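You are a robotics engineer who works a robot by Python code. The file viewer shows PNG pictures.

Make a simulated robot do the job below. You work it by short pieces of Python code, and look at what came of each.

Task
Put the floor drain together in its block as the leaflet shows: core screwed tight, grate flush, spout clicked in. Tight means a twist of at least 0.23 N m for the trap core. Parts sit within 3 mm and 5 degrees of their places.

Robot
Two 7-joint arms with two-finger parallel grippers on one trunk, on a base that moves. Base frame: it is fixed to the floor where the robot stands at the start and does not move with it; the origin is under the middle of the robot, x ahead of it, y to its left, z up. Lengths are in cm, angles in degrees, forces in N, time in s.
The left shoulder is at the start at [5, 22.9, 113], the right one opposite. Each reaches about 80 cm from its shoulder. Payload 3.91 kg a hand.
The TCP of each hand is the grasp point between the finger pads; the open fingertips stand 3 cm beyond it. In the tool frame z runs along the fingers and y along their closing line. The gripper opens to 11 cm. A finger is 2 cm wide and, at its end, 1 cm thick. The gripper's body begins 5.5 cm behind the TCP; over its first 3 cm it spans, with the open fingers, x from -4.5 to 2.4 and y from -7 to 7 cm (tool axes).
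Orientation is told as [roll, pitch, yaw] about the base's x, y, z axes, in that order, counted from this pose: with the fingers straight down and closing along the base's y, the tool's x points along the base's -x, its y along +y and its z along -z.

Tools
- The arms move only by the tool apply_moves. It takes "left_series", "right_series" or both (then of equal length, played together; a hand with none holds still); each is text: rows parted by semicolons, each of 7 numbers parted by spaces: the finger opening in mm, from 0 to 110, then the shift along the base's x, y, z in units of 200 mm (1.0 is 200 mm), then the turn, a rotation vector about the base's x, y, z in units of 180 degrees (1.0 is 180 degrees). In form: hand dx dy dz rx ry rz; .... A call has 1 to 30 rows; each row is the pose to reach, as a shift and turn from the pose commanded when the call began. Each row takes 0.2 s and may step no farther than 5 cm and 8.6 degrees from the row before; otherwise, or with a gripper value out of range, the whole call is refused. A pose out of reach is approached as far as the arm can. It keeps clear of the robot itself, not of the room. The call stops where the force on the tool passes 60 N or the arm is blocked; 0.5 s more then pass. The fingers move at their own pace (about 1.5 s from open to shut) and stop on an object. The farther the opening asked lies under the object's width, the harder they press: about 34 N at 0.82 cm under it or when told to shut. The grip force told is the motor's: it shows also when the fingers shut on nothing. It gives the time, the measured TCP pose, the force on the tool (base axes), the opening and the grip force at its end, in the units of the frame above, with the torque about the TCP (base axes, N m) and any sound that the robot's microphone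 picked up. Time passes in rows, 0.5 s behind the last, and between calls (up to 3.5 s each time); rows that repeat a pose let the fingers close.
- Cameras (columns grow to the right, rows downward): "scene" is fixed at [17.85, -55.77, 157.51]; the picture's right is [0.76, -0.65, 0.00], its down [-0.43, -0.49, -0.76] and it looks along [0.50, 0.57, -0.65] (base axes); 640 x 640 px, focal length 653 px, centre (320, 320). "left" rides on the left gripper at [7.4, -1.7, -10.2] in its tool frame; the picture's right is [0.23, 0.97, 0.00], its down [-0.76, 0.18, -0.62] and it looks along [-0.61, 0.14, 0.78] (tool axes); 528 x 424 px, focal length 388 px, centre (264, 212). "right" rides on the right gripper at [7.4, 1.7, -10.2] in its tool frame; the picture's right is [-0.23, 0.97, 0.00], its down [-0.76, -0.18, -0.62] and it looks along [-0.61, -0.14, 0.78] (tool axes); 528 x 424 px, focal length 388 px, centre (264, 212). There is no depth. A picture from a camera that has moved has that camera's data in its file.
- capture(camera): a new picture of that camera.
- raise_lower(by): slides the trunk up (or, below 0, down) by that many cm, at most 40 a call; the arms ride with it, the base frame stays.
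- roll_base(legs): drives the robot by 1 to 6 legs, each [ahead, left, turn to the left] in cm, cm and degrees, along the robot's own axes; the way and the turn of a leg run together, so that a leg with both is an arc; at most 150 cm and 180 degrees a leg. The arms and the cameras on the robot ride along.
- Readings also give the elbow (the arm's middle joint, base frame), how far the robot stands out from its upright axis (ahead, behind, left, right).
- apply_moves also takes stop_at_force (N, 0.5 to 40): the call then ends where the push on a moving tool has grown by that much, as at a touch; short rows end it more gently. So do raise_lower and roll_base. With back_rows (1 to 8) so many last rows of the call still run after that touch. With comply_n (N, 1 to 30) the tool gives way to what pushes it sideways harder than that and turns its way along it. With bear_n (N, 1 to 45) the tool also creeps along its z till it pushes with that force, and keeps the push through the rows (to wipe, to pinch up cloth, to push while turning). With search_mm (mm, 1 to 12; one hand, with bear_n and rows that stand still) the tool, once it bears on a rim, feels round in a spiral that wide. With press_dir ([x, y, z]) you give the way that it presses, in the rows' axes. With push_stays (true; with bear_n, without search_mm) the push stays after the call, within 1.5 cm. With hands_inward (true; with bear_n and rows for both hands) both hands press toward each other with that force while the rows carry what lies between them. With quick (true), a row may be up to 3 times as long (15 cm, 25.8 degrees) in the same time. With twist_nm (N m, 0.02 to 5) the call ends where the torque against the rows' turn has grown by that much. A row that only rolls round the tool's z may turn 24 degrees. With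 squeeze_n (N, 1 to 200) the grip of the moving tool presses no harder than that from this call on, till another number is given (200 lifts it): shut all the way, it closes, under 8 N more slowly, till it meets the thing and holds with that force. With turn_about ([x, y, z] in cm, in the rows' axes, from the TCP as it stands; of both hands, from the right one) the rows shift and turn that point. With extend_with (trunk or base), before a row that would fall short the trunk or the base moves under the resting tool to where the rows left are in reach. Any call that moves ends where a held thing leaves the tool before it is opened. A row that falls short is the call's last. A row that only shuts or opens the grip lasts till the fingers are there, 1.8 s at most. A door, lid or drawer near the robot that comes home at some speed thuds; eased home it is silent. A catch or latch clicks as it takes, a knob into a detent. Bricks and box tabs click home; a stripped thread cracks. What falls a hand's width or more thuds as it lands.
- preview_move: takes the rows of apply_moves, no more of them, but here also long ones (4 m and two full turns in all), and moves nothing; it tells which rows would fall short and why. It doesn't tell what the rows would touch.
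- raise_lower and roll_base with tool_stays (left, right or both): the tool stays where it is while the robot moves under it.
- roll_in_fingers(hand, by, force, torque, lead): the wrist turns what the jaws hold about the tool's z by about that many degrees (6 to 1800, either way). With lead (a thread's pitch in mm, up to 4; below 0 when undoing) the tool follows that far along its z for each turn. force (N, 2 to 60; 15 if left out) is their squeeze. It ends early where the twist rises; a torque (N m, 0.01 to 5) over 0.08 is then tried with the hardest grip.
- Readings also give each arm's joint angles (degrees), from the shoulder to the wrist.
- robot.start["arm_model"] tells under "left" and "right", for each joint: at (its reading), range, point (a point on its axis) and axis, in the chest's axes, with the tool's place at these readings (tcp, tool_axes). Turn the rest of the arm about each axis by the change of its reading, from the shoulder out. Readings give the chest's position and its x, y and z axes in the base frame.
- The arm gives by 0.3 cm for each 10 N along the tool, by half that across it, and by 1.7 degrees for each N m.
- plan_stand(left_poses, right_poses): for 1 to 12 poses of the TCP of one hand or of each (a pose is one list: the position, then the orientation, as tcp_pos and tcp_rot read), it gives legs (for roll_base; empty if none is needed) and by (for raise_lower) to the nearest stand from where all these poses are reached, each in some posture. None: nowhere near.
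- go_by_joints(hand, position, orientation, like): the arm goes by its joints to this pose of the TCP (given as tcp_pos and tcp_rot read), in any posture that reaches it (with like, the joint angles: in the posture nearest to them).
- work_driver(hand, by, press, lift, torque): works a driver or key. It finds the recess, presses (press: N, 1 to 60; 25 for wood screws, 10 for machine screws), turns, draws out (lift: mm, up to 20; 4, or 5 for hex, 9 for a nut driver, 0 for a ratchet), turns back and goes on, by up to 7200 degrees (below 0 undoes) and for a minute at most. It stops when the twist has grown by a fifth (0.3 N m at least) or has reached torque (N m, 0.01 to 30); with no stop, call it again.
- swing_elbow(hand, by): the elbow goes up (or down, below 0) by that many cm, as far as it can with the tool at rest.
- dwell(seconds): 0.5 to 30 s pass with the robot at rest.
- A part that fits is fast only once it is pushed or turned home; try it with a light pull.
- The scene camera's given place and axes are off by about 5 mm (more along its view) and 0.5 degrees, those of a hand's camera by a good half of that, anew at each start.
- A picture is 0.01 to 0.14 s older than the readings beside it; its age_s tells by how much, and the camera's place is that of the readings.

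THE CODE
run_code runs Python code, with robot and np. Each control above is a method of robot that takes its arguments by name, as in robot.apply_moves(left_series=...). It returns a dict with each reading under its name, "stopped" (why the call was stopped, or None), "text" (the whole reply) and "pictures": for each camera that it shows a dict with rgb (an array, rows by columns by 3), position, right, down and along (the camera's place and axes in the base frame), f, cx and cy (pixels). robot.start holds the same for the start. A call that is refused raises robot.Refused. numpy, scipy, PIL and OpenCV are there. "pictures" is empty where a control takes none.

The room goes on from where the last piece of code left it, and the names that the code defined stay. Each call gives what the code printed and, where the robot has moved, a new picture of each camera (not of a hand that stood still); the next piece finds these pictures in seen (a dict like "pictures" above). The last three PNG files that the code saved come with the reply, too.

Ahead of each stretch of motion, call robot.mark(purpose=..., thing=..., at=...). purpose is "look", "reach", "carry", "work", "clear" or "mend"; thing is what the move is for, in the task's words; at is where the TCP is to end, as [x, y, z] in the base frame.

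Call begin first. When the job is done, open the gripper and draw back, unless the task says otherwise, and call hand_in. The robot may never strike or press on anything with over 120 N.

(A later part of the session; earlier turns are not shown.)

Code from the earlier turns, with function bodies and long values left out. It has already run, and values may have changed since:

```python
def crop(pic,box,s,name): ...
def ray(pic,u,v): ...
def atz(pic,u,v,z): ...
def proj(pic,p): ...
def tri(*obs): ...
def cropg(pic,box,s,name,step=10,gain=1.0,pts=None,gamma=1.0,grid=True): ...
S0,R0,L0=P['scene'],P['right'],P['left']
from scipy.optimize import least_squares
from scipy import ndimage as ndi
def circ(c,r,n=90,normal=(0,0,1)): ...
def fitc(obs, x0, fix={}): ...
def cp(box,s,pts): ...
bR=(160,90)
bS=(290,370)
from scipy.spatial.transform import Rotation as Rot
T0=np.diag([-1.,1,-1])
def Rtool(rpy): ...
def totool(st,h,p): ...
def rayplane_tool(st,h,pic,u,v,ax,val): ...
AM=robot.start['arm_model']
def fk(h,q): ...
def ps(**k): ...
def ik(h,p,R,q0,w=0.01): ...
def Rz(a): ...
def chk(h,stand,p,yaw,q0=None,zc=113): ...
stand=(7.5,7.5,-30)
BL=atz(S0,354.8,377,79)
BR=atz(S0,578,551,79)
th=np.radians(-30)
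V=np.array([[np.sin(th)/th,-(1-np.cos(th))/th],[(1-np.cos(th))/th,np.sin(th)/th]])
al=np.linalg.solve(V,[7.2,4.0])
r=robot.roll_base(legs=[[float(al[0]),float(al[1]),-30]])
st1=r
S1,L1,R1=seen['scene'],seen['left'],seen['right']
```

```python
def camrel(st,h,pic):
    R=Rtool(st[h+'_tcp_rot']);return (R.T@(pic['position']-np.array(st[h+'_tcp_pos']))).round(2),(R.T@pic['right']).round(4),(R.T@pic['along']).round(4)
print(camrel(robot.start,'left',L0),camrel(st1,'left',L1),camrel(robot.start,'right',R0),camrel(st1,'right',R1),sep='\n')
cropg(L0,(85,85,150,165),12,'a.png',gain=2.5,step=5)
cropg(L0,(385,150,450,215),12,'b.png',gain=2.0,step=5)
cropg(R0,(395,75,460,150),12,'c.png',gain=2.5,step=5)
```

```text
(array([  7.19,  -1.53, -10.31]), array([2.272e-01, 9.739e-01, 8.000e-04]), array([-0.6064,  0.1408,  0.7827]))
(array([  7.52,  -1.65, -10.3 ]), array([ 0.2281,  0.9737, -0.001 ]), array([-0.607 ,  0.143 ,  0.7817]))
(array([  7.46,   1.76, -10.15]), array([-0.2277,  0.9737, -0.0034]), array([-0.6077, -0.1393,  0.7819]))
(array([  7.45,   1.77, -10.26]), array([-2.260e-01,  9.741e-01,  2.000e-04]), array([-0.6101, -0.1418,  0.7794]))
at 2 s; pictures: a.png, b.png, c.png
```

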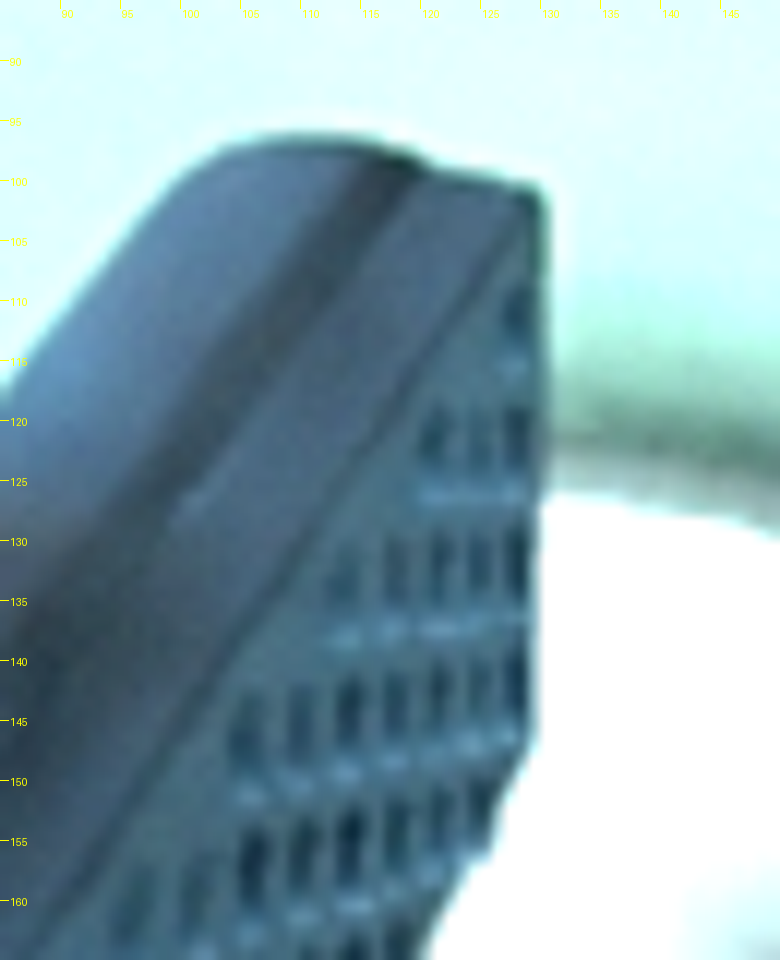

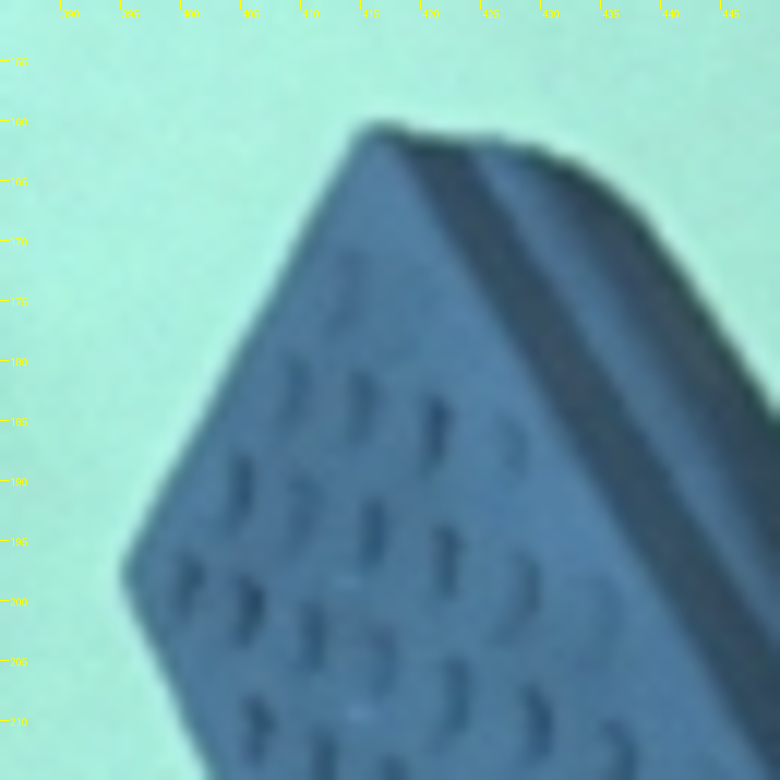

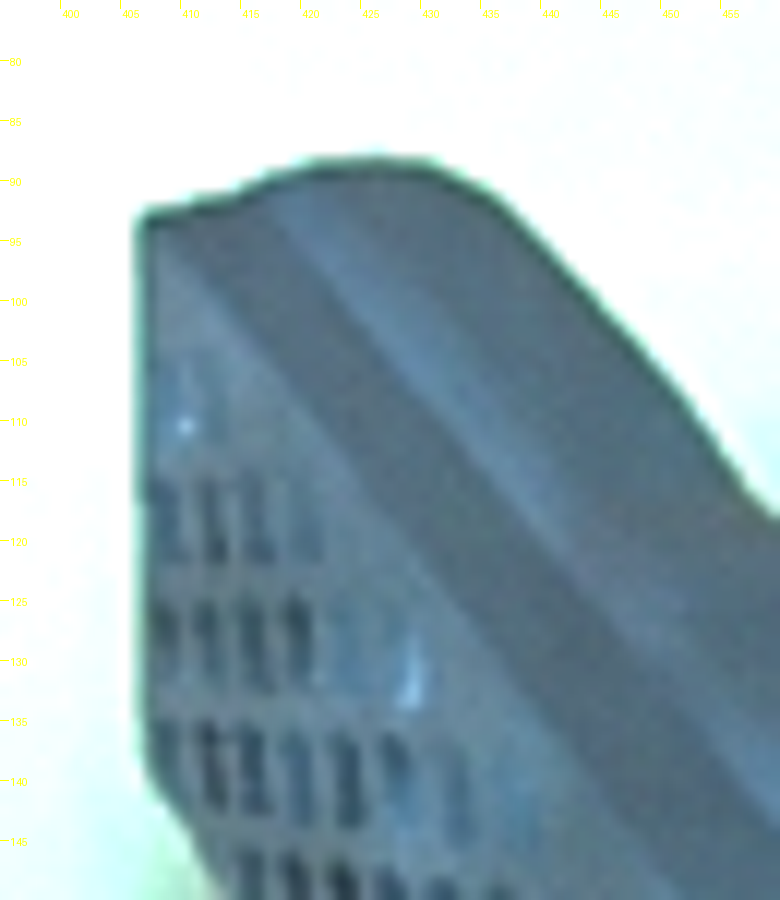

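```python
def mountR(h):
    s=1 if h=='left' else -1
    r=np.array([0.2277*s,0.9737,0]);a=np.array([-0.6077,0.1418*s,0.7814]);r/=np.linalg.norm(r);a-=r*(a@r);a/=np.linalg.norm(a)
    return np.stack([r,np.cross(a,r),a],1)
MP={'left':np.array([7.4,-1.67,-10.22]),'right':np.array([7.4,1.67,-10.22])}
def toolpose(st,h,pic=None):
    R=Rtool(st[h+'_tcp_rot']);p=np.array(st[h+'_tcp_pos'],float)
    if pic is None: return p,R
    Rc=np.stack([pic['right'],pic['down'],pic['along']],1);R2=Rot.from_matrix(Rc@mountR(h).T)
    Rm=Rot.from_matrix([R,R2.as_matrix()]).mean().as_matrix()
    p2=pic['position']-Rm@MP[h]
    return (p+p2)/2,Rm
VIEWS={}
def addview(n,st,h,pic):
    if h=='scene': VIEWS[n]=dict(h=h,pic=pic)
    else:
        p,R=toolpose(st,h,pic);VIEWS[n]=dict(h=h,pic=pic,p=p,R=R)
addview('S',None,'scene',S0);addview('L0',robot.start,'left',L0);addview('R0',robot.start,'right',R0);addview('L1',st1,'left',L1)
OBS=[] # view, point name, u, v, sigma
def ob(view,box,s,d,sig=0.5):
    for k,(x,y) in d.items(): OBS.append((view,k,box[0]+x/s,box[1]+y/s,sig))
# block corners: o=outer top, i=inner top, b=bottom; 1:(+,+) 2:(+,-) 3:(-,-) 4:(-,+)
ob('S',(280,370),7,dict(o1=(408,97),o2=(1002,453),o3=(535,956),i1=(428,216),i2=(830,465),i3=(507,795),b3=(520,1216)))
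ob('R0',(160,90),6,dict(o3=(63,607),o4=(974,285),i3=(273,675),i4=(868,473),b3=(147,343),b4=(915,56)))
ob('L1',(50,15),5.5,dict(o3=(48,564),o4=(750,192),o1=(1150,891),o2=(540,1137),i4=(703,390),i1=(989,843),i2=(568,1018),b4=(817,62)))
ob('L1',(325,40),6,dict(g1=(522,547),g2=(925,685),g4=(826,74),sp=(288,471),ra=(487,742),rb=(285,795),rbe=(331,1090),spot=(971,918)),0.6)
ob('L0',(105,150),6,dict(g1=(522,373),g2=(808,600),g3=(1105,403),g4=(823,143),sp=(282,263),ra=(460,507),rb=(282,478)),0.6)
ob('S',(235,245),8,dict(g1=(381,815),g2=(358,528),sp=(335,906),ra=(566,740),rb=(700,838),rbe=(992,666),spot=(503,359)),0.6)
FING={'left':[((1,-1),130.3,100.3),((-1,-1),129.5,147.3),((1,1),415.7,159.8),((-1,1),395,197.7)],
      'right':[((1,1),406.4,92.5),((-1,1),406.8,138.8),((1,-1),126.2,155.3),((-1,-1),146.2,192.5)]}
SG={'1':(1,1),'2':(1,-1),'3':(-1,-1),'4':(-1,1)}
def isblk(k): return len(k)==2 and k[0] in 'oib' and k[1] in '1234'
def blkpt(B,k):
    s=np.array(SG[k[1]]);hs=B[4] if k[0] in 'ob' else B[5]
    return np.array([B[0],B[1],B[3] if k[0]!='b' else B[6]])+Rz(B[2])@np.r_[s*hs,0]
def mkcam(v,c,d=np.zeros(6)):
    pic=v['pic']
    if v['h']=='scene':
        Rc=np.stack([pic['right'],pic['down'],pic['along']],1);Rc=Rot.from_matrix(Rc).as_matrix()
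        pos=pic['position']+Rc@c[:3];Rc=Rc@Rot.from_rotvec(np.radians(c[3:])).as_matrix()
    else:
        R=Rot.from_rotvec(np.radians(d[3:])).as_matrix()@v['R'];p=v['p']+d[:3]
        M=mountR(v['h']);pos=p+R@(MP[v['h']]+M@c[:3]);Rc=R@M@Rot.from_rotvec(np.radians(c[3:])).as_matrix()
    return dict(position=pos,right=Rc[:,0],down=Rc[:,1],along=Rc[:,2],f=pic['f'],cx=pic['cx'],cy=pic['cy'],rgb=pic['rgb'])
EXTRA=[]
def bundle(verbose=True):
    global CAL,BLK,PTS,CAM,FG,DV
    hv=[n for n in VIEWS if VIEWS[n]['h']!='scene']
    names=sorted({o[1] for o in OBS if not isblk(o[1])})
    p0=[tri(*[(VIEWS[o[0]]['pic'],o[2],o[3]) for o in OBS if o[1]==k])[0] for k in names]
    x0=np.r_[np.zeros(18),[57.6,-15.25,8.9,87.65,7.5,5.05,79],[1,5.5,3],np.zeros(6*len(hv)),np.ravel(p0)]
    def unpack(x):
        cal=dict(scene=x[:6],left=x[6:12],right=x[12:18]);B=x[18:25];F=x[25:28]
        dv={n:x[28+6*i:34+6*i] for i,n in enumerate(hv)};pts=dict(zip(names,x[28+6*len(hv):].reshape(-1,3)))
        cams={n:mkcam(v,cal[v['h']],dv.get(n,np.zeros(6))) for n,v in VIEWS.items()}
        return cal,B,F,dv,pts,cams
    def res(x):
        cal,B,F,dv,pts,cams=unpack(x);out=[]
        for vn,k,u,v,s in OBS:
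            out+=list((proj(cams[vn],blkpt(B,k) if isblk(k) else pts[k])-[u,v])/s)
        for h in FING:
            c=mkcam(dict(h=h,pic=L0,p=np.zeros(3),R=np.eye(3)),cal[h])
            for (a,b),u,v in FING[h]: out+=list((proj(c,[a*F[0],b*F[1],F[2]])-[u,v])/0.7)
        out+=list(cal['scene']/[.4,.4,.8,.4,.4,.4])+list(cal['left']/[.25,.25,.4,.3,.3,.3])+list(cal['right']/[.25,.25,.4,.3,.3,.3])
        out+=list((F-[1,5.5,3])/[.1,.05,.1])
        for n in hv: out+=list(dv[n]/[.07,.07,.07,.08,.08,.08])
        for f in EXTRA: out+=list(f(cal,B,F,dv,pts,cams))
        return np.array(out)
    s=least_squares(res,x0,loss='soft_l1',f_scale=2)
    CAL,BLK,FG,DV,PTS,CAM=unpack(s.x)
    cov=np.linalg.inv(s.jac.T@s.jac);sd=np.sqrt(np.diag(cov))
    if verbose:
        print('rms',np.sqrt(np.mean(s.fun**2)).round(2))
        for k in CAL: print(k,CAL[k].round(2))
        print('sd left',sd[6:12].round(2))
        print('block',BLK.round(2),sd[18:25].round(2),'finger',FG.round(2))
        for k in PTS: print(k,PTS[k].round(2))
        print('big',[(o[0],o[1],(s.fun[2*i:2*i+2]*o[4]).round(1)) for i,o in enumerate(OBS) if np.abs(s.fun[2*i:2*i+2]).max()>1.8])
        print('finger res',(s.fun[2*len(OBS):2*len(OBS)+16]*0.7).round(1))
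bundle()
```

```text
code13:72: RuntimeWarning: invalid value encountered in sqrt
  cov=np.linalg.inv(s.jac.T@s.jac);sd=np.sqrt(np.diag(cov))
rms 0.4
scene [-0.23  0.04 -0.61  0.27  0.02  0.25]
left [-0.41 -0.06  0.02  0.05 -0.22  0.2 ]
right [ 0.01  0.26 -0.28  0.11  0.    0.33]
sd left [0.06 0.07 0.14 0.16 0.19 0.11]
block [ 57.35 -15.25   8.6   88.26   7.45   5.03  79.87] [0.18 0.11 0.15 0.26 0.05 0.04 0.32] finger [0.95 5.48 3.03]
g1 [67.33 11.58 80.75]
g2 [73.09 19.59 80.8 ]
g3 [ 13.71   8.05 146.49]
g4 [59.35 17.37 80.75]
ra [71.71 10.53 81.01]
rb [71.8   6.18 81.01]
rbe [80.56  6.18 81.03]
sp [62.21  6.59 84.71]
spot [77.47 19.58 83.47]
big []
finger res [-0.1 -0.2  0.1 -0.5 -0.   0.2 -0.1  0.4  0.   0.2  0.1  0.2  0.  -0.4
 -0.2  0. ]
at 2 s; pictures: none, as the robot has not moved
```

```python
OBS[:]=[o for o in OBS if o[1]!='g3']
bundle(False)
def gray(pic): return pic['rgb'].astype(float).mean(2)
def samp(img,uv): 
    uv=np.asarray(uv);return ndi.map_coordinates(img,[uv[...,1]-0.5,uv[...,0]-0.5],order=1,mode='nearest')
def edges_along(img,pts,nrm,w=3,sign=0,minmag=4,sm=0.7):
    # strongest gradient along normal; sign +1: brighter outward
    g=ndi.gaussian_filter(img,sm);t=np.arange(-w,w+1e-6,0.1);out=[];idx=[]
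    for i,(p,n) in enumerate(zip(pts,nrm)):
        pr=(samp(g,p+np.outer(t+.5,n))-samp(g,p+np.outer(t-.5,n)))
        s=pr*sign if sign else np.abs(pr)
        j=s.argmax()
        if s[j]<minmag or j<2 or j>len(t)-3: continue
        m=(s>0.6*s[j]);a=j;b=j
        while a>0 and m[a-1]:a-=1
        while b<len(t)-1 and m[b+1]:b+=1
        ww=s[a:b+1]-0.6*s[j];out.append(p+n*(t[a:b+1]@ww/ww.sum()));idx.append(i)
    return np.array(out),np.array(idx,int)
def circ_edges(cam,c,r,normal=(0,0,1),n=72,img=None,**k):
    uv=proj(cam,circ(c,r,n,normal));tg=np.roll(uv,-1,0)-np.roll(uv,1,0);nr=np.c_[tg[:,1],-tg[:,0]];nr/=np.linalg.norm(nr,axis=1)[:,None]
    if ((uv-uv.mean(0))*nr).sum()<0: nr=-nr
    return edges_along(gray(cam) if img is None else img,uv,nr,**k)
def raydirs(cam,uv):
    uv=np.asarray(uv,float).reshape(-1,2)
    return cam['along']+np.outer((uv[:,0]-cam['cx'])/cam['f'],cam['right'])+np.outer((uv[:,1]-cam['cy'])/cam['f'],cam['down'])
def raddist(cam,uv,c,n):
    d=raydirs(cam,uv);o=cam['position'];t=((c-o)@n)/(d@n);return np.linalg.norm(o+d*t[:,None]-c,axis=1)
def ring_fit(cams,x0,fixdims=None,masks=None,it=2,w=3):
    x=np.array(x0,float) # cx,cy,cz(mid),nx,ny,ro,ri,th
    for k in range(it):
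        n=np.r_[x[3:5],1];n/=np.linalg.norm(n);E=[]
        for j,cam in enumerate(cams):
            eo,_=circ_edges(cam,x[:3],x[5],n,sign=1,w=w,minmag=8);ei,_=circ_edges(cam,x[:3],x[6],n,sign=-1,w=w,minmag=8)
            if masks and masks[j]:
                eo=eo[masks[j](eo)];ei=ei[masks[j](ei)]
            E.append((cam,eo,ei))
        def res(p):
            n=np.r_[p[3:5],1];n=n/np.linalg.norm(n);out=[]
            for cam,eo,ei in E:
                a=p[:3]+n*p[7]/2;b=p[:3]-n*p[7]/2
                if len(eo): out+=list(np.minimum(raddist(cam,eo,a,n),raddist(cam,eo,b,n))-p[5])
                if len(ei): out+=list(np.maximum(raddist(cam,ei,a,n),raddist(cam,ei,b,n))-p[6])
            if fixdims is not None: out+=list((p[5:]-fixdims)*5)
            return np.array(out)
        s=least_squares(res,x,loss='soft_l1',f_scale=0.03);x=s.x
    return x,np.median(np.abs(s.fun)),E
cs=[CAM['S'],CAM['L0'],CAM['L1']]
c0=tri((CAM['L0'],145.3,221.7),(CAM['S'],320.3,356.7),(CAM['L1'],364,165.5));print(c0)
xr,e,E=ring_fit(cs,[*c0[0],-.08,-.03,3.5,2.4,0.3]);print(xr.round(3),e)
for c in cs: print(ring_fit([c],xr,fixdims=xr[5:])[0].round(3))
# bore
def bore_fit(cams,verbose=True):
    x=np.array([BLK[0],BLK[1],BLK[3]-0.65,3.55])
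    for k in range(2):
        E=[(c,circ_edges(c,x[:3],x[3],sign=1,w=2,minmag=6)[0]) for c in cams]
        s=least_squares(lambda p:np.concatenate([raddist(c,e,p[:3],np.array([0,0,1.]))-p[3] for c,e in E]),x,loss='soft_l1',f_scale=0.03);x=s.x
    return x,np.median(np.abs(s.fun)),E
xb,e,E=bore_fit([CAM['R0'],CAM['L1']]);print('bore',xb.round(3),e)
cropg(L1,(120,100,215,190),10,'a.png',gain=1.5,pts=E[1][1])
ledgeo=[(CAM['R0'],cp(bR,6,[(675,769),(560,738),(510,700),(790,735),(840,688)])),(CAM['S'],cp(bS,7,[(385,521),(305,531),(470,543),(540,595)])),(CAM['L1'],cp((50,15),5.5,[(514,600),(545,675),(620,738),(710,759),(780,742),(818,712)]))]
ledgei=[(CAM['R0'],cp(bR,6,[(672,708),(557,640),(600,688),(745,684),(783,632)])),(CAM['S'],cp(bS,7,[(385,575),(315,598),(450,594),(492,635)])),(CAM['L1'],cp((50,15),5.5,[(577,590),(600,650),(650,687),(700,698),(750,680),(780,635)]))]
print(fitc(ledgeo,[*BLK[:2],83,3.6],{0:BLK[0],1:BLK[1]}),fitc(ledgei,[*BLK[:2],83,2.2],{0:BLK[0],1:BLK[1]}))
```

```text
(array([70.43,  5.2 , 80.98]), [0.04, 0.02, 0.05])
[ 7.0514e+01  5.2110e+00  8.0990e+01 -1.0700e-01 -4.2000e-02  3.3870e+00
  2.2470e+00  3.4600e-01] 0.026541770262622055
[ 7.0230e+01  4.9370e+00  8.1309e+01 -1.0900e-01 -3.3000e-02  3.3880e+00
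  2.2440e+00  3.4800e-01]
[ 7.0385e+01  5.2600e+00  8.1191e+01 -9.8000e-02 -5.1000e-02  3.3850e+00
  2.2500e+00  3.4400e-01]
[ 7.0409e+01  5.1920e+00  8.1153e+01 -9.0000e-02 -4.4000e-02  3.3840e+00
  2.2520e+00  3.4600e-01]
bore [ 57.364 -15.257  87.411   3.541] 0.013730841936038019
(array([ 57.35, -15.25,  82.93,   3.54]), np.float64(0.067)) (array([ 57.35, -15.25,  82.84,   2.14]), np.float64(0.035))
at 2 s; pictures: a.png
```

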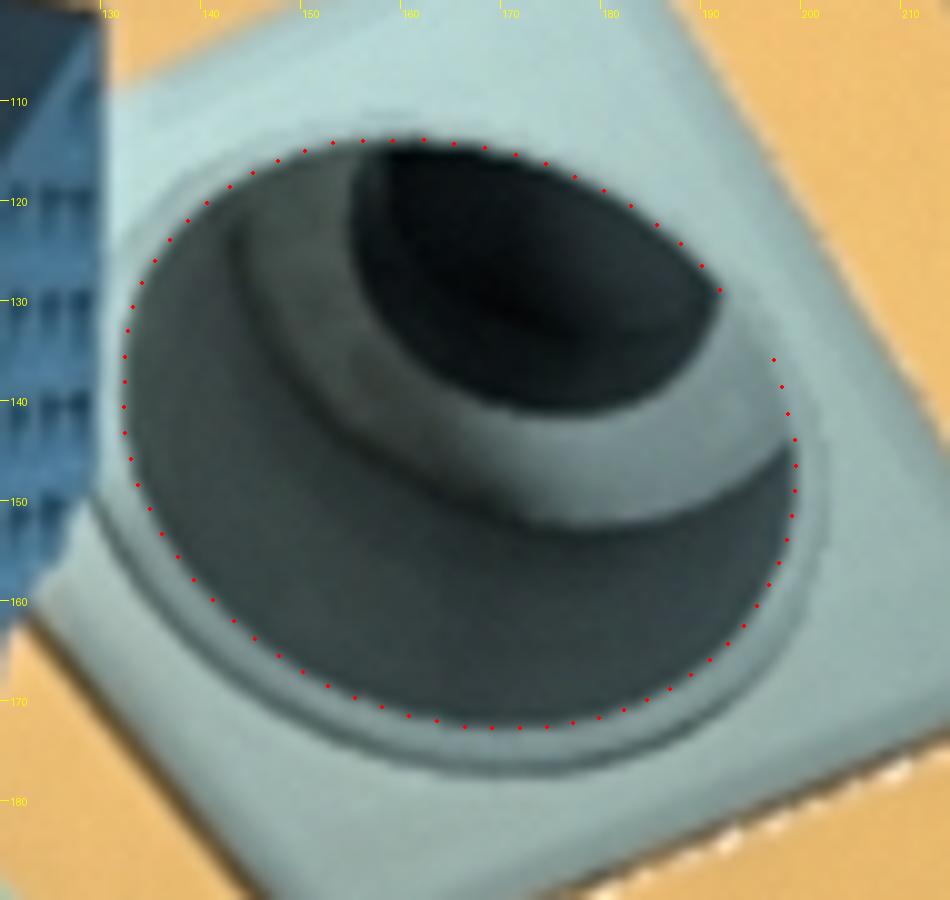

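```python
np.set_printoptions(suppress=True,precision=3,linewidth=160)
p_,R_=toolpose(st1,'left',L1)
CMD={'left':dict(p=p_.copy(),R=R_.copy(),g=110.)}
p_,R_=toolpose(st1,'right',R1);CMD['right']=dict(p=p_.copy(),R=R_.copy(),g=110.)
LOG=[]
def yaw_of(R): return Rot.from_matrix(R@T0).as_euler('xyz',degrees=True)
def fmt(h,poses):
    c=CMD[h];out=[]
    for p,R,g in poses:
        rv=Rot.from_matrix(R@c['R'].T).as_rotvec()/np.pi;d=(np.array(p)-c['p'])/20
        out.append('%.2f %.5f %.5f %.5f %.5f %.5f %.5f'%(g,*d,*rv))
    return '; '.join(out)
def plan(h,way,R1=None,g1=None,v=18,w=30,rad=4,gspan=(0,0.8),rspan=(0,1),dyaw=None,nmin=3,hold=0):
    # rounded polyline from the commanded pose; v cm/s, w deg/s peak
    c=CMD[h];W=[c['p']]+[np.array(a,float) for a in way];pts=[W[0]]
    for i in range(1,len(W)-1):
        a,b,d=W[i-1],W[i],W[i+1];ra=min(rad,np.linalg.norm(b-a)*(0.5 if i>1 else .7));rb=min(rad,np.linalg.norm(d-b)*(0.5 if i<len(W)-2 else .7))
        s=b+(a-b)/np.linalg.norm(a-b)*ra;e=b+(d-b)/np.linalg.norm(d-b)*rb
        for t in np.linspace(0,1,15): pts.append((1-t)**2*s+2*t*(1-t)*b+t*t*e)
    pts.append(W[-1]);pts=np.array(pts);L=np.r_[0,np.cumsum(np.linalg.norm(np.diff(pts,axis=0),axis=1)+1e-9)]
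    if R1 is None: R1=c['R']
    if g1 is None: g1=c['g']
    if dyaw is None: rv=Rot.from_matrix(R1@c['R'].T).as_rotvec();rv2=np.zeros(3)
    else: rv=np.array([0,0,np.radians(dyaw)]);rv2=Rot.from_matrix(R1@(Rz(dyaw)@c['R']).T).as_rotvec()
    ang=np.degrees(np.linalg.norm(rv))
    def prof(t,a=0.25):
        t=np.clip(t,0,1);vm=1/(1-a)
        return np.where(t<a,vm*t*t/(2*a),np.where(t>1-a,1-vm*(1-t)**2/(2*a),vm*(t-a/2)))
    n=int(max(nmin,np.ceil(L[-1]/0.75/(v*.2)),np.ceil(ang/0.75/(w*.2)/(rspan[1]-rspan[0]))))
    out=[]
    for i in range(1,n+1):
        t=i/n;s=float(prof(t));u=float(prof((t-rspan[0])/(rspan[1]-rspan[0])));k=np.clip((t-gspan[0])/(gspan[1]-gspan[0]),0,1)
        p=np.array([np.interp(s*L[-1],L,pts[:,j]) for j in range(3)])
        out.append((p,Rot.from_rotvec(rv2*u).as_matrix()@Rot.from_rotvec(rv*u).as_matrix()@c['R'],c['g']+(g1-c['g'])*k))
    return out+[out[-1]]*hold
KEYS=['tcp_pos','tcp_rot','wrist_force','ft_torque','gripper_width','finger_force','joint angles']
def show(r,h='left'):
    print('t',r['t'],'stopped:',r['stopped'],{k:r[h+'_'+k] for k in KEYS})
    known=('t:','left_','right_','trunk','robot x','stands','chest')
    for l in r['text'].split('\n'):
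        if not l.startswith(known): print('  >',l)
def run(poses,h='left',quiet=False,**k):
    global last
    r=robot.apply_moves(**{h+'_series':fmt(h,poses)},**k);last=r
    if r['stopped'] is None and 'bear_n' not in k and 'comply_n' not in k:
        CMD[h].update(p=np.array(poses[-1][0],float),R=poses[-1][1],g=poses[-1][2])
    else:
        p,R=toolpose(r,h,r['pictures'].get(h));CMD[h].update(p=p,R=R,g=poses[-1][2])
    p,R=toolpose(r,h,r['pictures'].get(h));LOG.append((r,h,dict(CMD[h])))
    if not quiet:
        show(r,h);print('  est',p.round(2),yaw_of(R).round(2),'cmd',CMD[h]['p'].round(2),yaw_of(CMD[h]['R']).round(2))
    return r
def prev(poses,h='left'):
    print(len(poses),'rows;',robot.preview_move(**{h+'_series':fmt(h,poses)})['text'])
ps_=plan('left',[[70.5,5.2,95],[70.5,5.2,88.3]],Rtool([0,0,21]),6,v=20,w=35,rad=6)
prev(ps_)
```

```text
12 rows; every row is in reach
at 2 s; pictures: scene
```

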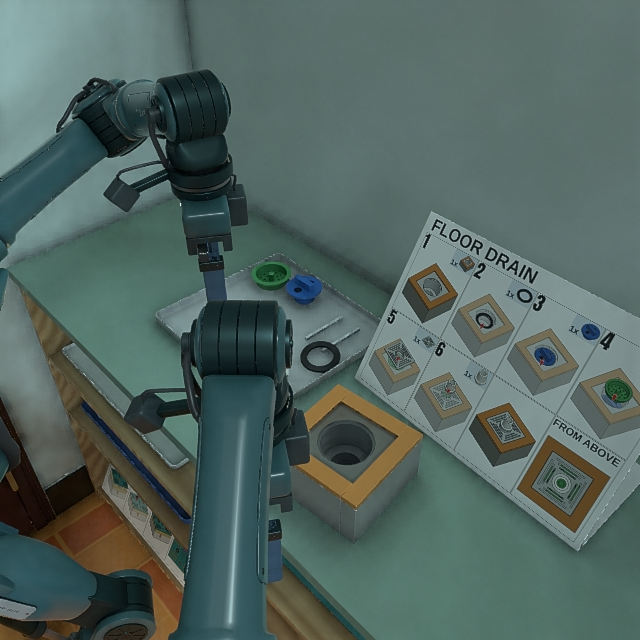

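```python
t=robot.preview_move(left_series='110 1.25 1.75 -1.0 0 0 0.25')['text'];print(t)
if 'every row is in reach' in t:
    robot.mark(purpose='reach',thing='seal ring',at=[70.5,5.2,83.5])
    st2=run(ps_)
```

```text
every row is in reach
t 4.8 stopped: None {'tcp_pos': [70.6, 5.11, 88.39], 'tcp_rot': [-0.1, -0.2, 20.8], 'wrist_force': [0.6, -0.2, 1.0], 'ft_torque': [0.02, -0.01, 0.01], 'gripper_width': 0.59, 'finger_force': 0.0, 'joint angles': [87.7, 48.0, -97.0, 75.8, -89.4, 81.0, -101.5]}
  > left joints allow a turn about the tool's z of: [70.0, -270.0]
  est [70.6   5.11 88.39] [-0.1 -0.2 20.8] cmd [70.5  5.2 88.3] [ 0.  0. 21.]
at 5 s; pictures: scene, left
```

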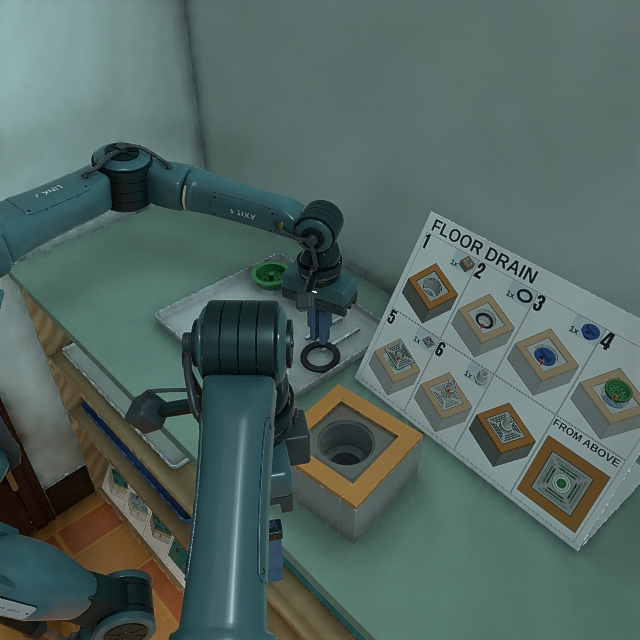

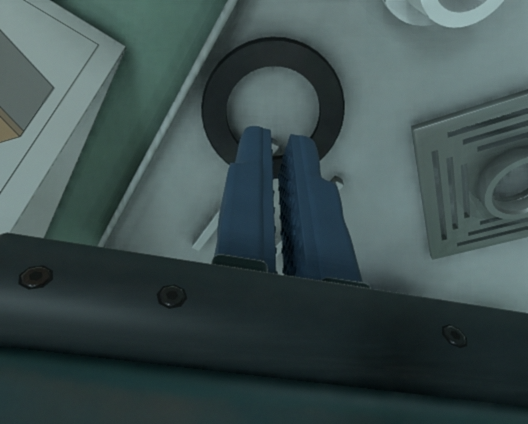

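```python
L2=seen['left'];S2=seen['scene'];addview('L2',st2,'left',L2)
def cam_now(st,pic,h='left'):
    p,R=toolpose(st,h,pic);return mkcam(dict(h=h,pic=pic,p=p,R=R),CAL[h])
c2=cam_now(st2,L2)
m=lambda e:~((e[:,0]>222)&(e[:,0]<328)&(e[:,1]>122))
x,e,E=ring_fit([c2],xr,fixdims=xr[5:],masks=[m],w=8,it=3);print(x,e)
x,e,E=ring_fit([c2]+cs,x,masks=[m,None,None,None],w=3,it=2);print(x,e)
cropg(L2,(185,20,365,220),6,'a.png',gain=2.0,pts=np.r_[E[0][1],E[0][2]])
cropg(L2,(380,0,528,280),4,'b.png',gain=1.8)
cropg(S2,(280,270,380,380),9,'c.png',gain=1.8)
```

```text
[70.838  5.276 81.076 -0.093 -0.025  3.39   2.241  0.347] 0.0036092638066997917
[70.518  5.21  80.985 -0.108 -0.042  3.384  2.247  0.351] 0.02761604236131765
at 5 s; pictures: a.png, b.png, c.png
```

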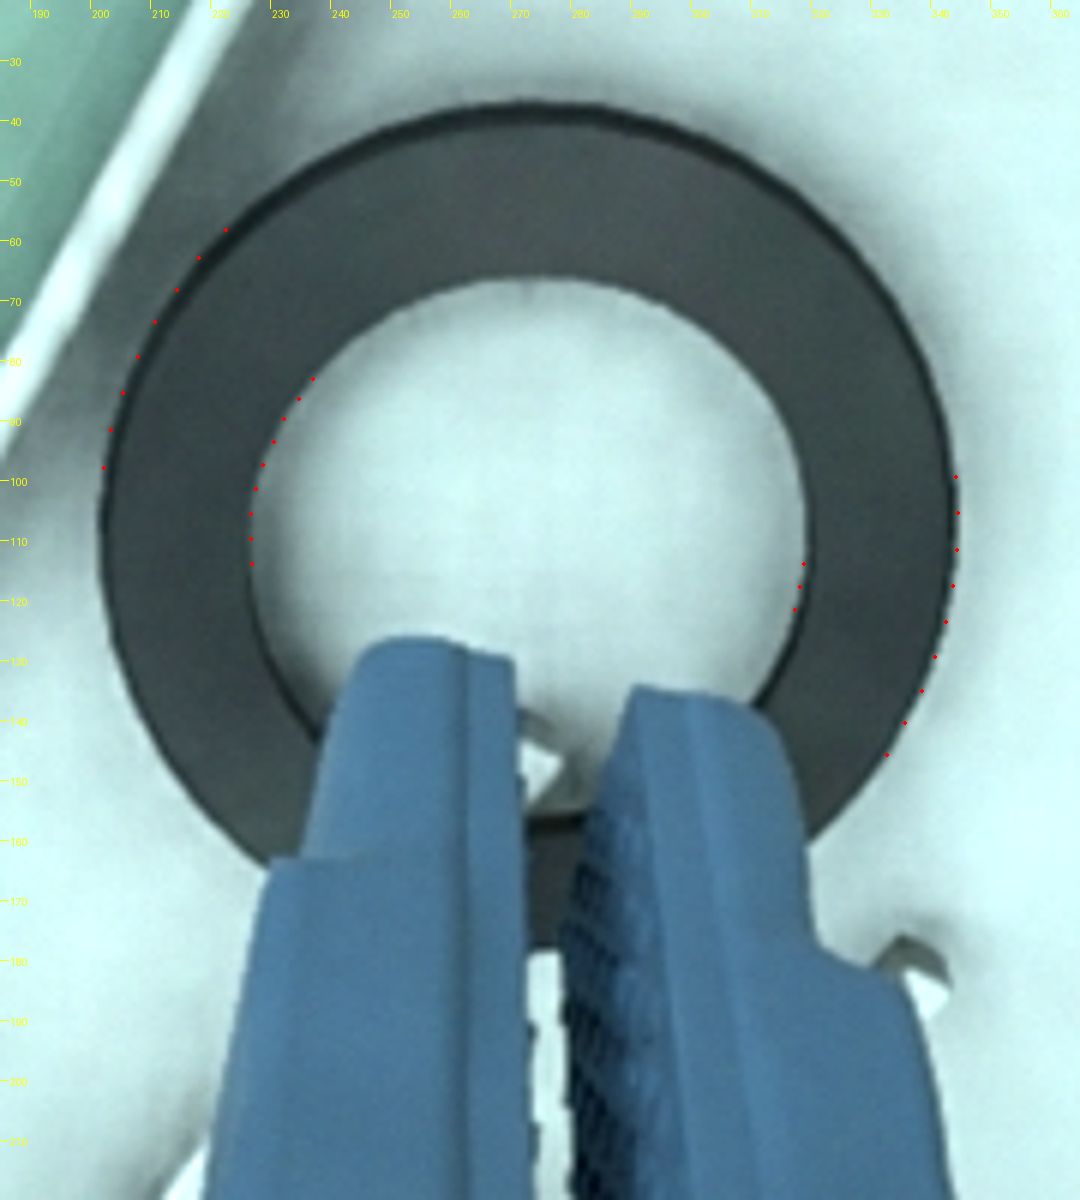

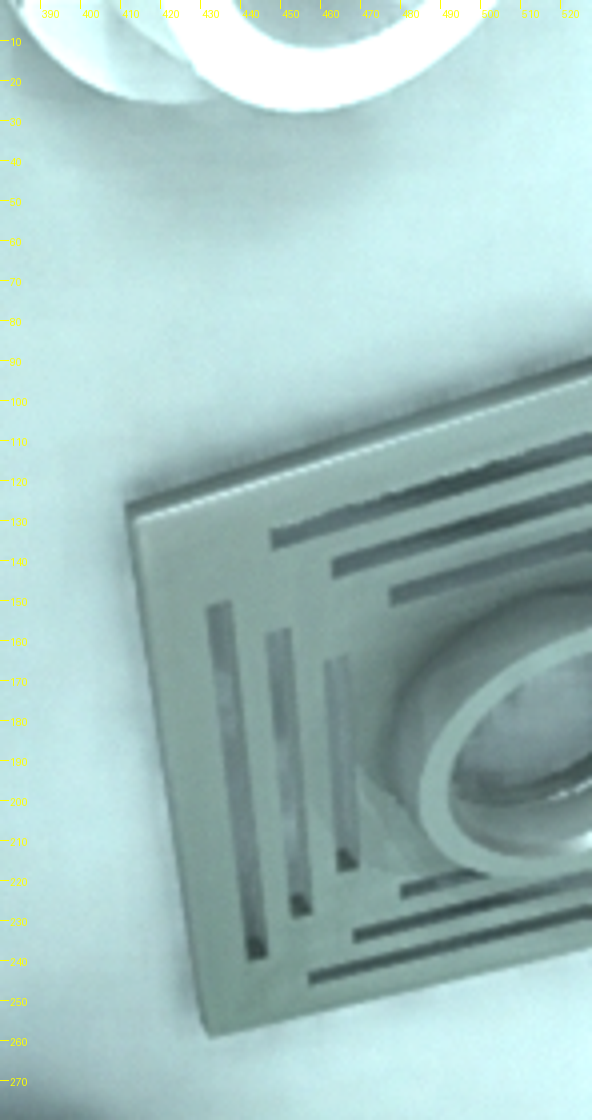

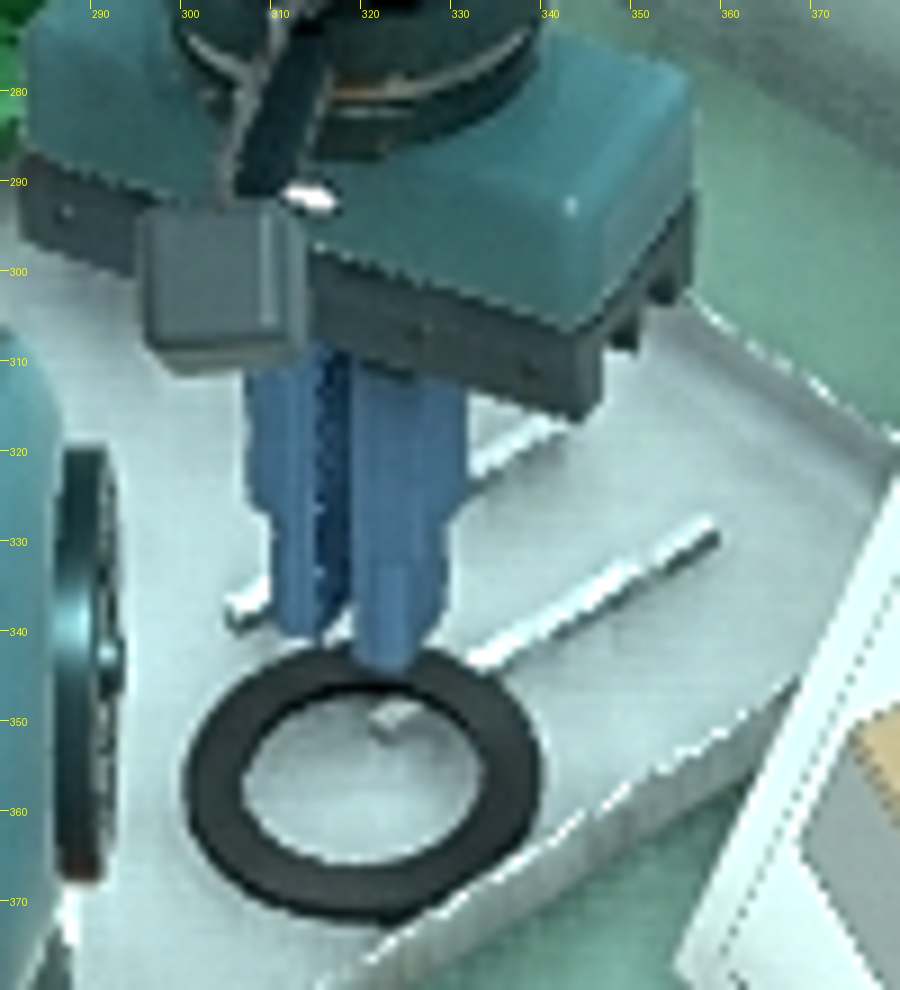

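```python
ob('L2',(380,0),4,dict(g1=(134,523),g2=(208,1037)),0.7)
ob('L2',(185,20),6,dict(ra=(930,975)),1.5)
FOBS=[((1,-0.295),270.8,129.7),((1,0.295),290.3,134.0)]
def fex(cal,B,F,dv,pts,cams):
    c=mkcam(dict(h='left',pic=L0,p=np.zeros(3),R=np.eye(3)),cal['left'])
    return np.concatenate([(proj(c,[a*F[0],b,F[2]])-[u,v])/0.7 for (a,b),u,v in FOBS])
EXTRA[:]=[fex]
x,e,E=ring_fit([c2],[70.84,5.28,81.08,*xr[3:]],fixdims=xr[5:],masks=[m],w=4,it=3);print(x,e,len(E[0][1]),len(E[0][2]))
x2,e,E=ring_fit([c2],x,masks=[m],w=3,it=2);print('free',x2,e)
# ring centre as a point seen in all views
for n,c,xx in [('L2',c2,x)]+[(n,CAM[n],ring_fit([CAM[n]],xr,fixdims=xr[5:])[0]) for n in ('S','L0','L1')]:
    u,v=proj(c,xx[:3]);OBS.append((n,'ring',u,v,0.35))
bundle()
print(DV, fex(CAL,BLK,FG,DV,PTS,CAM)*.7)
print(camrel(st2,'left',L2))
```

```text
[70.838  5.276 81.076 -0.093 -0.025  3.39   2.241  0.347] 0.0036243234384416567 52 39
free [64.419  0.554 98.514 -0.099 -0.065  0.     0.    -0.   ] 1.977174421383029e-08
rms 0.55
scene [-0.19  0.14 -0.95  0.36  0.11  0.23]
left [-0.47 -0.11  0.04 -0.12 -0.03  0.21]
right [ 0.01  0.23 -0.26 -0.01  0.03  0.34]
sd left [0.04 0.07 0.13 0.13 0.13 0.1 ]
block [ 57.61 -15.29   8.61  88.07   7.5    5.07  79.64] [0.11 0.08 0.14 0.21 0.04 0.03 0.26] finger [0.95 5.47 3.02]
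g1 [67.76 11.81 80.48]
g2 [73.58 19.88 80.47]
g4 [59.61 17.57 80.51]
ra [72.17 10.72 80.69]
rb [72.23  6.34 80.71]
rbe [81.09  6.35 80.74]
ring [70.91  5.35 80.72]
sp [62.51  6.71 84.47]
spot [78.03 19.91 83.13]
big []
finger res [-0.1 -0.1 -0.  -0.4 -0.   0.3 -0.2  0.4  0.   0.2  0.1  0.2  0.  -0.4 -0.2 -0. ]
{'L0': array([ 0.021,  0.017,  0.014,  0.011, -0.019, -0.   ]), 'R0': array([0.009, 0.009, 0.006, 0.004, 0.002, 0.011]), 'L1': array([0.031, 0.009, 0.018, 0.003, 0.002, 0.01 ]), 'L2': array([-0.053, -0.033, -0.039, -0.014,  0.005,  0.018])} [ 2.135  0.457 -2.015 -0.62 ]
(array([  7.45,  -1.69, -10.16]), array([0.226, 0.974, 0.   ]), array([-0.606,  0.141,  0.783]))
at 5 s; pictures: none, as the robot has not moved
```

```python
def fex(cal,B,F,dv,pts,cams):
    c=mkcam(dict(h='left',pic=L0,p=np.zeros(3),R=np.eye(3)),cal['left'])
    return np.concatenate([(proj(c,[a*F[0],b+np.sign(b)*(F[1]-5.5),F[2]])-[u,v])/0.5 for (a,b),u,v in FOBS])
EXTRA[:]=[fex];bundle()
cs=[CAM[k] for k in ('L2','S','L0','L1')]
xr,e,E=ring_fit(cs,[*PTS['ring'],*xr[3:]],masks=[m,None,None,None],w=3,it=3);print(xr,e)
print('bore',bore_fit([CAM['R0'],CAM['L1']])[:2])
print('ring in tool',totool(st2,'left',xr[:3]-DV['L2'][:3]))
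```

```text
rms 0.47
scene [-0.27  0.08 -1.14  0.39  0.12  0.26]
left [-0.46 -0.09 -0.23 -0.16 -0.07  0.22]
right [ 0.03  0.25 -0.54 -0.04 -0.04  0.35]
sd left [0.04 0.07 0.09 0.13 0.13 0.1 ]
block [ 57.48 -15.31   8.57  88.29   7.5    5.07  79.88] [0.1  0.07 0.14 0.19 0.04 0.03 0.25] finger [0.97 5.58 3.05]
g1 [67.64 11.76 80.71]
g2 [73.46 19.83 80.71]
g4 [59.49 17.53 80.75]
ra [72.05 10.67 80.93]
rb [72.11  6.29 80.96]
rbe [80.97  6.3  80.99]
ring [70.79  5.3  80.96]
sp [62.39  6.67 84.71]
spot [77.91 19.86 83.38]
big []
finger res [-0.2 -0.  -0.  -0.4  0.   0.3 -0.1  0.4  0.1  0.2  0.1  0.1 -0.  -0.4 -0.2  0. ]
[70.792  5.299 80.959 -0.104 -0.043  3.429  2.266  0.333] 0.02109291213597042
bore (array([ 57.481, -15.308,  87.462,   3.567]), np.float64(0.0175168246460089))
ring in tool [-0.275  0.099  7.404]
at 5 s; pictures: none, as the robot has not moved
```

```python
c=CMD['left'];tx,ty=70.70,5.38
zs=[87.8,87.0,86.2,85.4,84.8,84.3,84.0,83.8,83.65,83.5,83.35,83.2,83.1]
rows=[(np.array([c['p'][0]+(tx-c['p'][0])*min(1,(i+1)/3),c['p'][1]+(ty-c['p'][1])*min(1,(i+1)/3),z]),c['R'],6) for i,z in enumerate(zs)]
st3=run(rows,stop_at_force=3)
```

```text
t 7.7 stopped: stopped in row 10 (left hand): the force on the tool changed by as much as was asked; the commanded pose now lies on the row's line, as far along as the tool got {'tcp_pos': [70.6, 5.35, 83.85], 'tcp_rot': [-0.1, -0.2, 20.8], 'wrist_force': [-0.7, 0.8, 0.7], 'ft_torque': [0.03, 0.02, -0.04], 'gripper_width': 0.59, 'finger_force': 0.6, 'joint angles': [83.9, 46.6, -99.5, 73.0, -90.0, 75.3, -102.6]}
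  > left joints allow a turn about the tool's z of: [70.0, -270.0]
  > stopped in row 10 (left hand): the force on the tool changed by as much as was asked; the commanded pose now lies on the row's line, as far along as the tool got
  est [70.6   5.35 83.85] [-0.1 -0.2 20.8] cmd [70.6   5.35 83.85] [-0.1 -0.2 20.8]
at 8 s; pictures: scene, left
```

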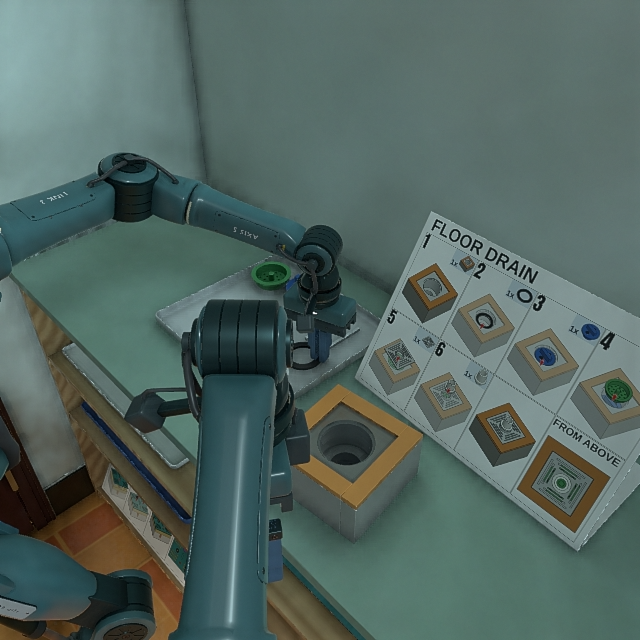

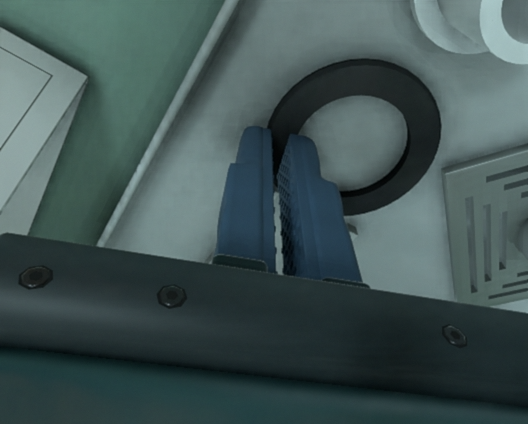

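```python
L3=seen['left'];S3=seen['scene'];c3=cam_now(st3,L3)
print(L3['age_s'],atz(c3,354,137,80.6))
cropg(L3,(230,0,528,260),4,'a.png',gain=2.0)
cropg(S3,(270,290,380,400),9,'b.png',gain=1.8)
m3=lambda e:~((e[:,0]<352)&(e[:,1]>175))&~((e[:,0]<325)&(e[:,1]>122))
x,e,E=ring_fit([c3],[*atz(c3,354,139,80.6),0,0,*xr[5:]],fixdims=xr[5:],masks=[m3],w=7,it=4);print(x,e,len(E[0][1]),len(E[0][2]))
xr3=x
cropg(L3,(230,0,528,260),4,'c.png',gain=2.0,pts=np.r_[E[0][1],E[0][2]])
```

```text
0.037 [68.459  7.568 80.6  ]
[68.902  7.77  80.63   0.007  0.025  3.431  2.263  0.334] 0.004290927635076436 48 46
at 8 s; pictures: a.png, b.png, c.png
```

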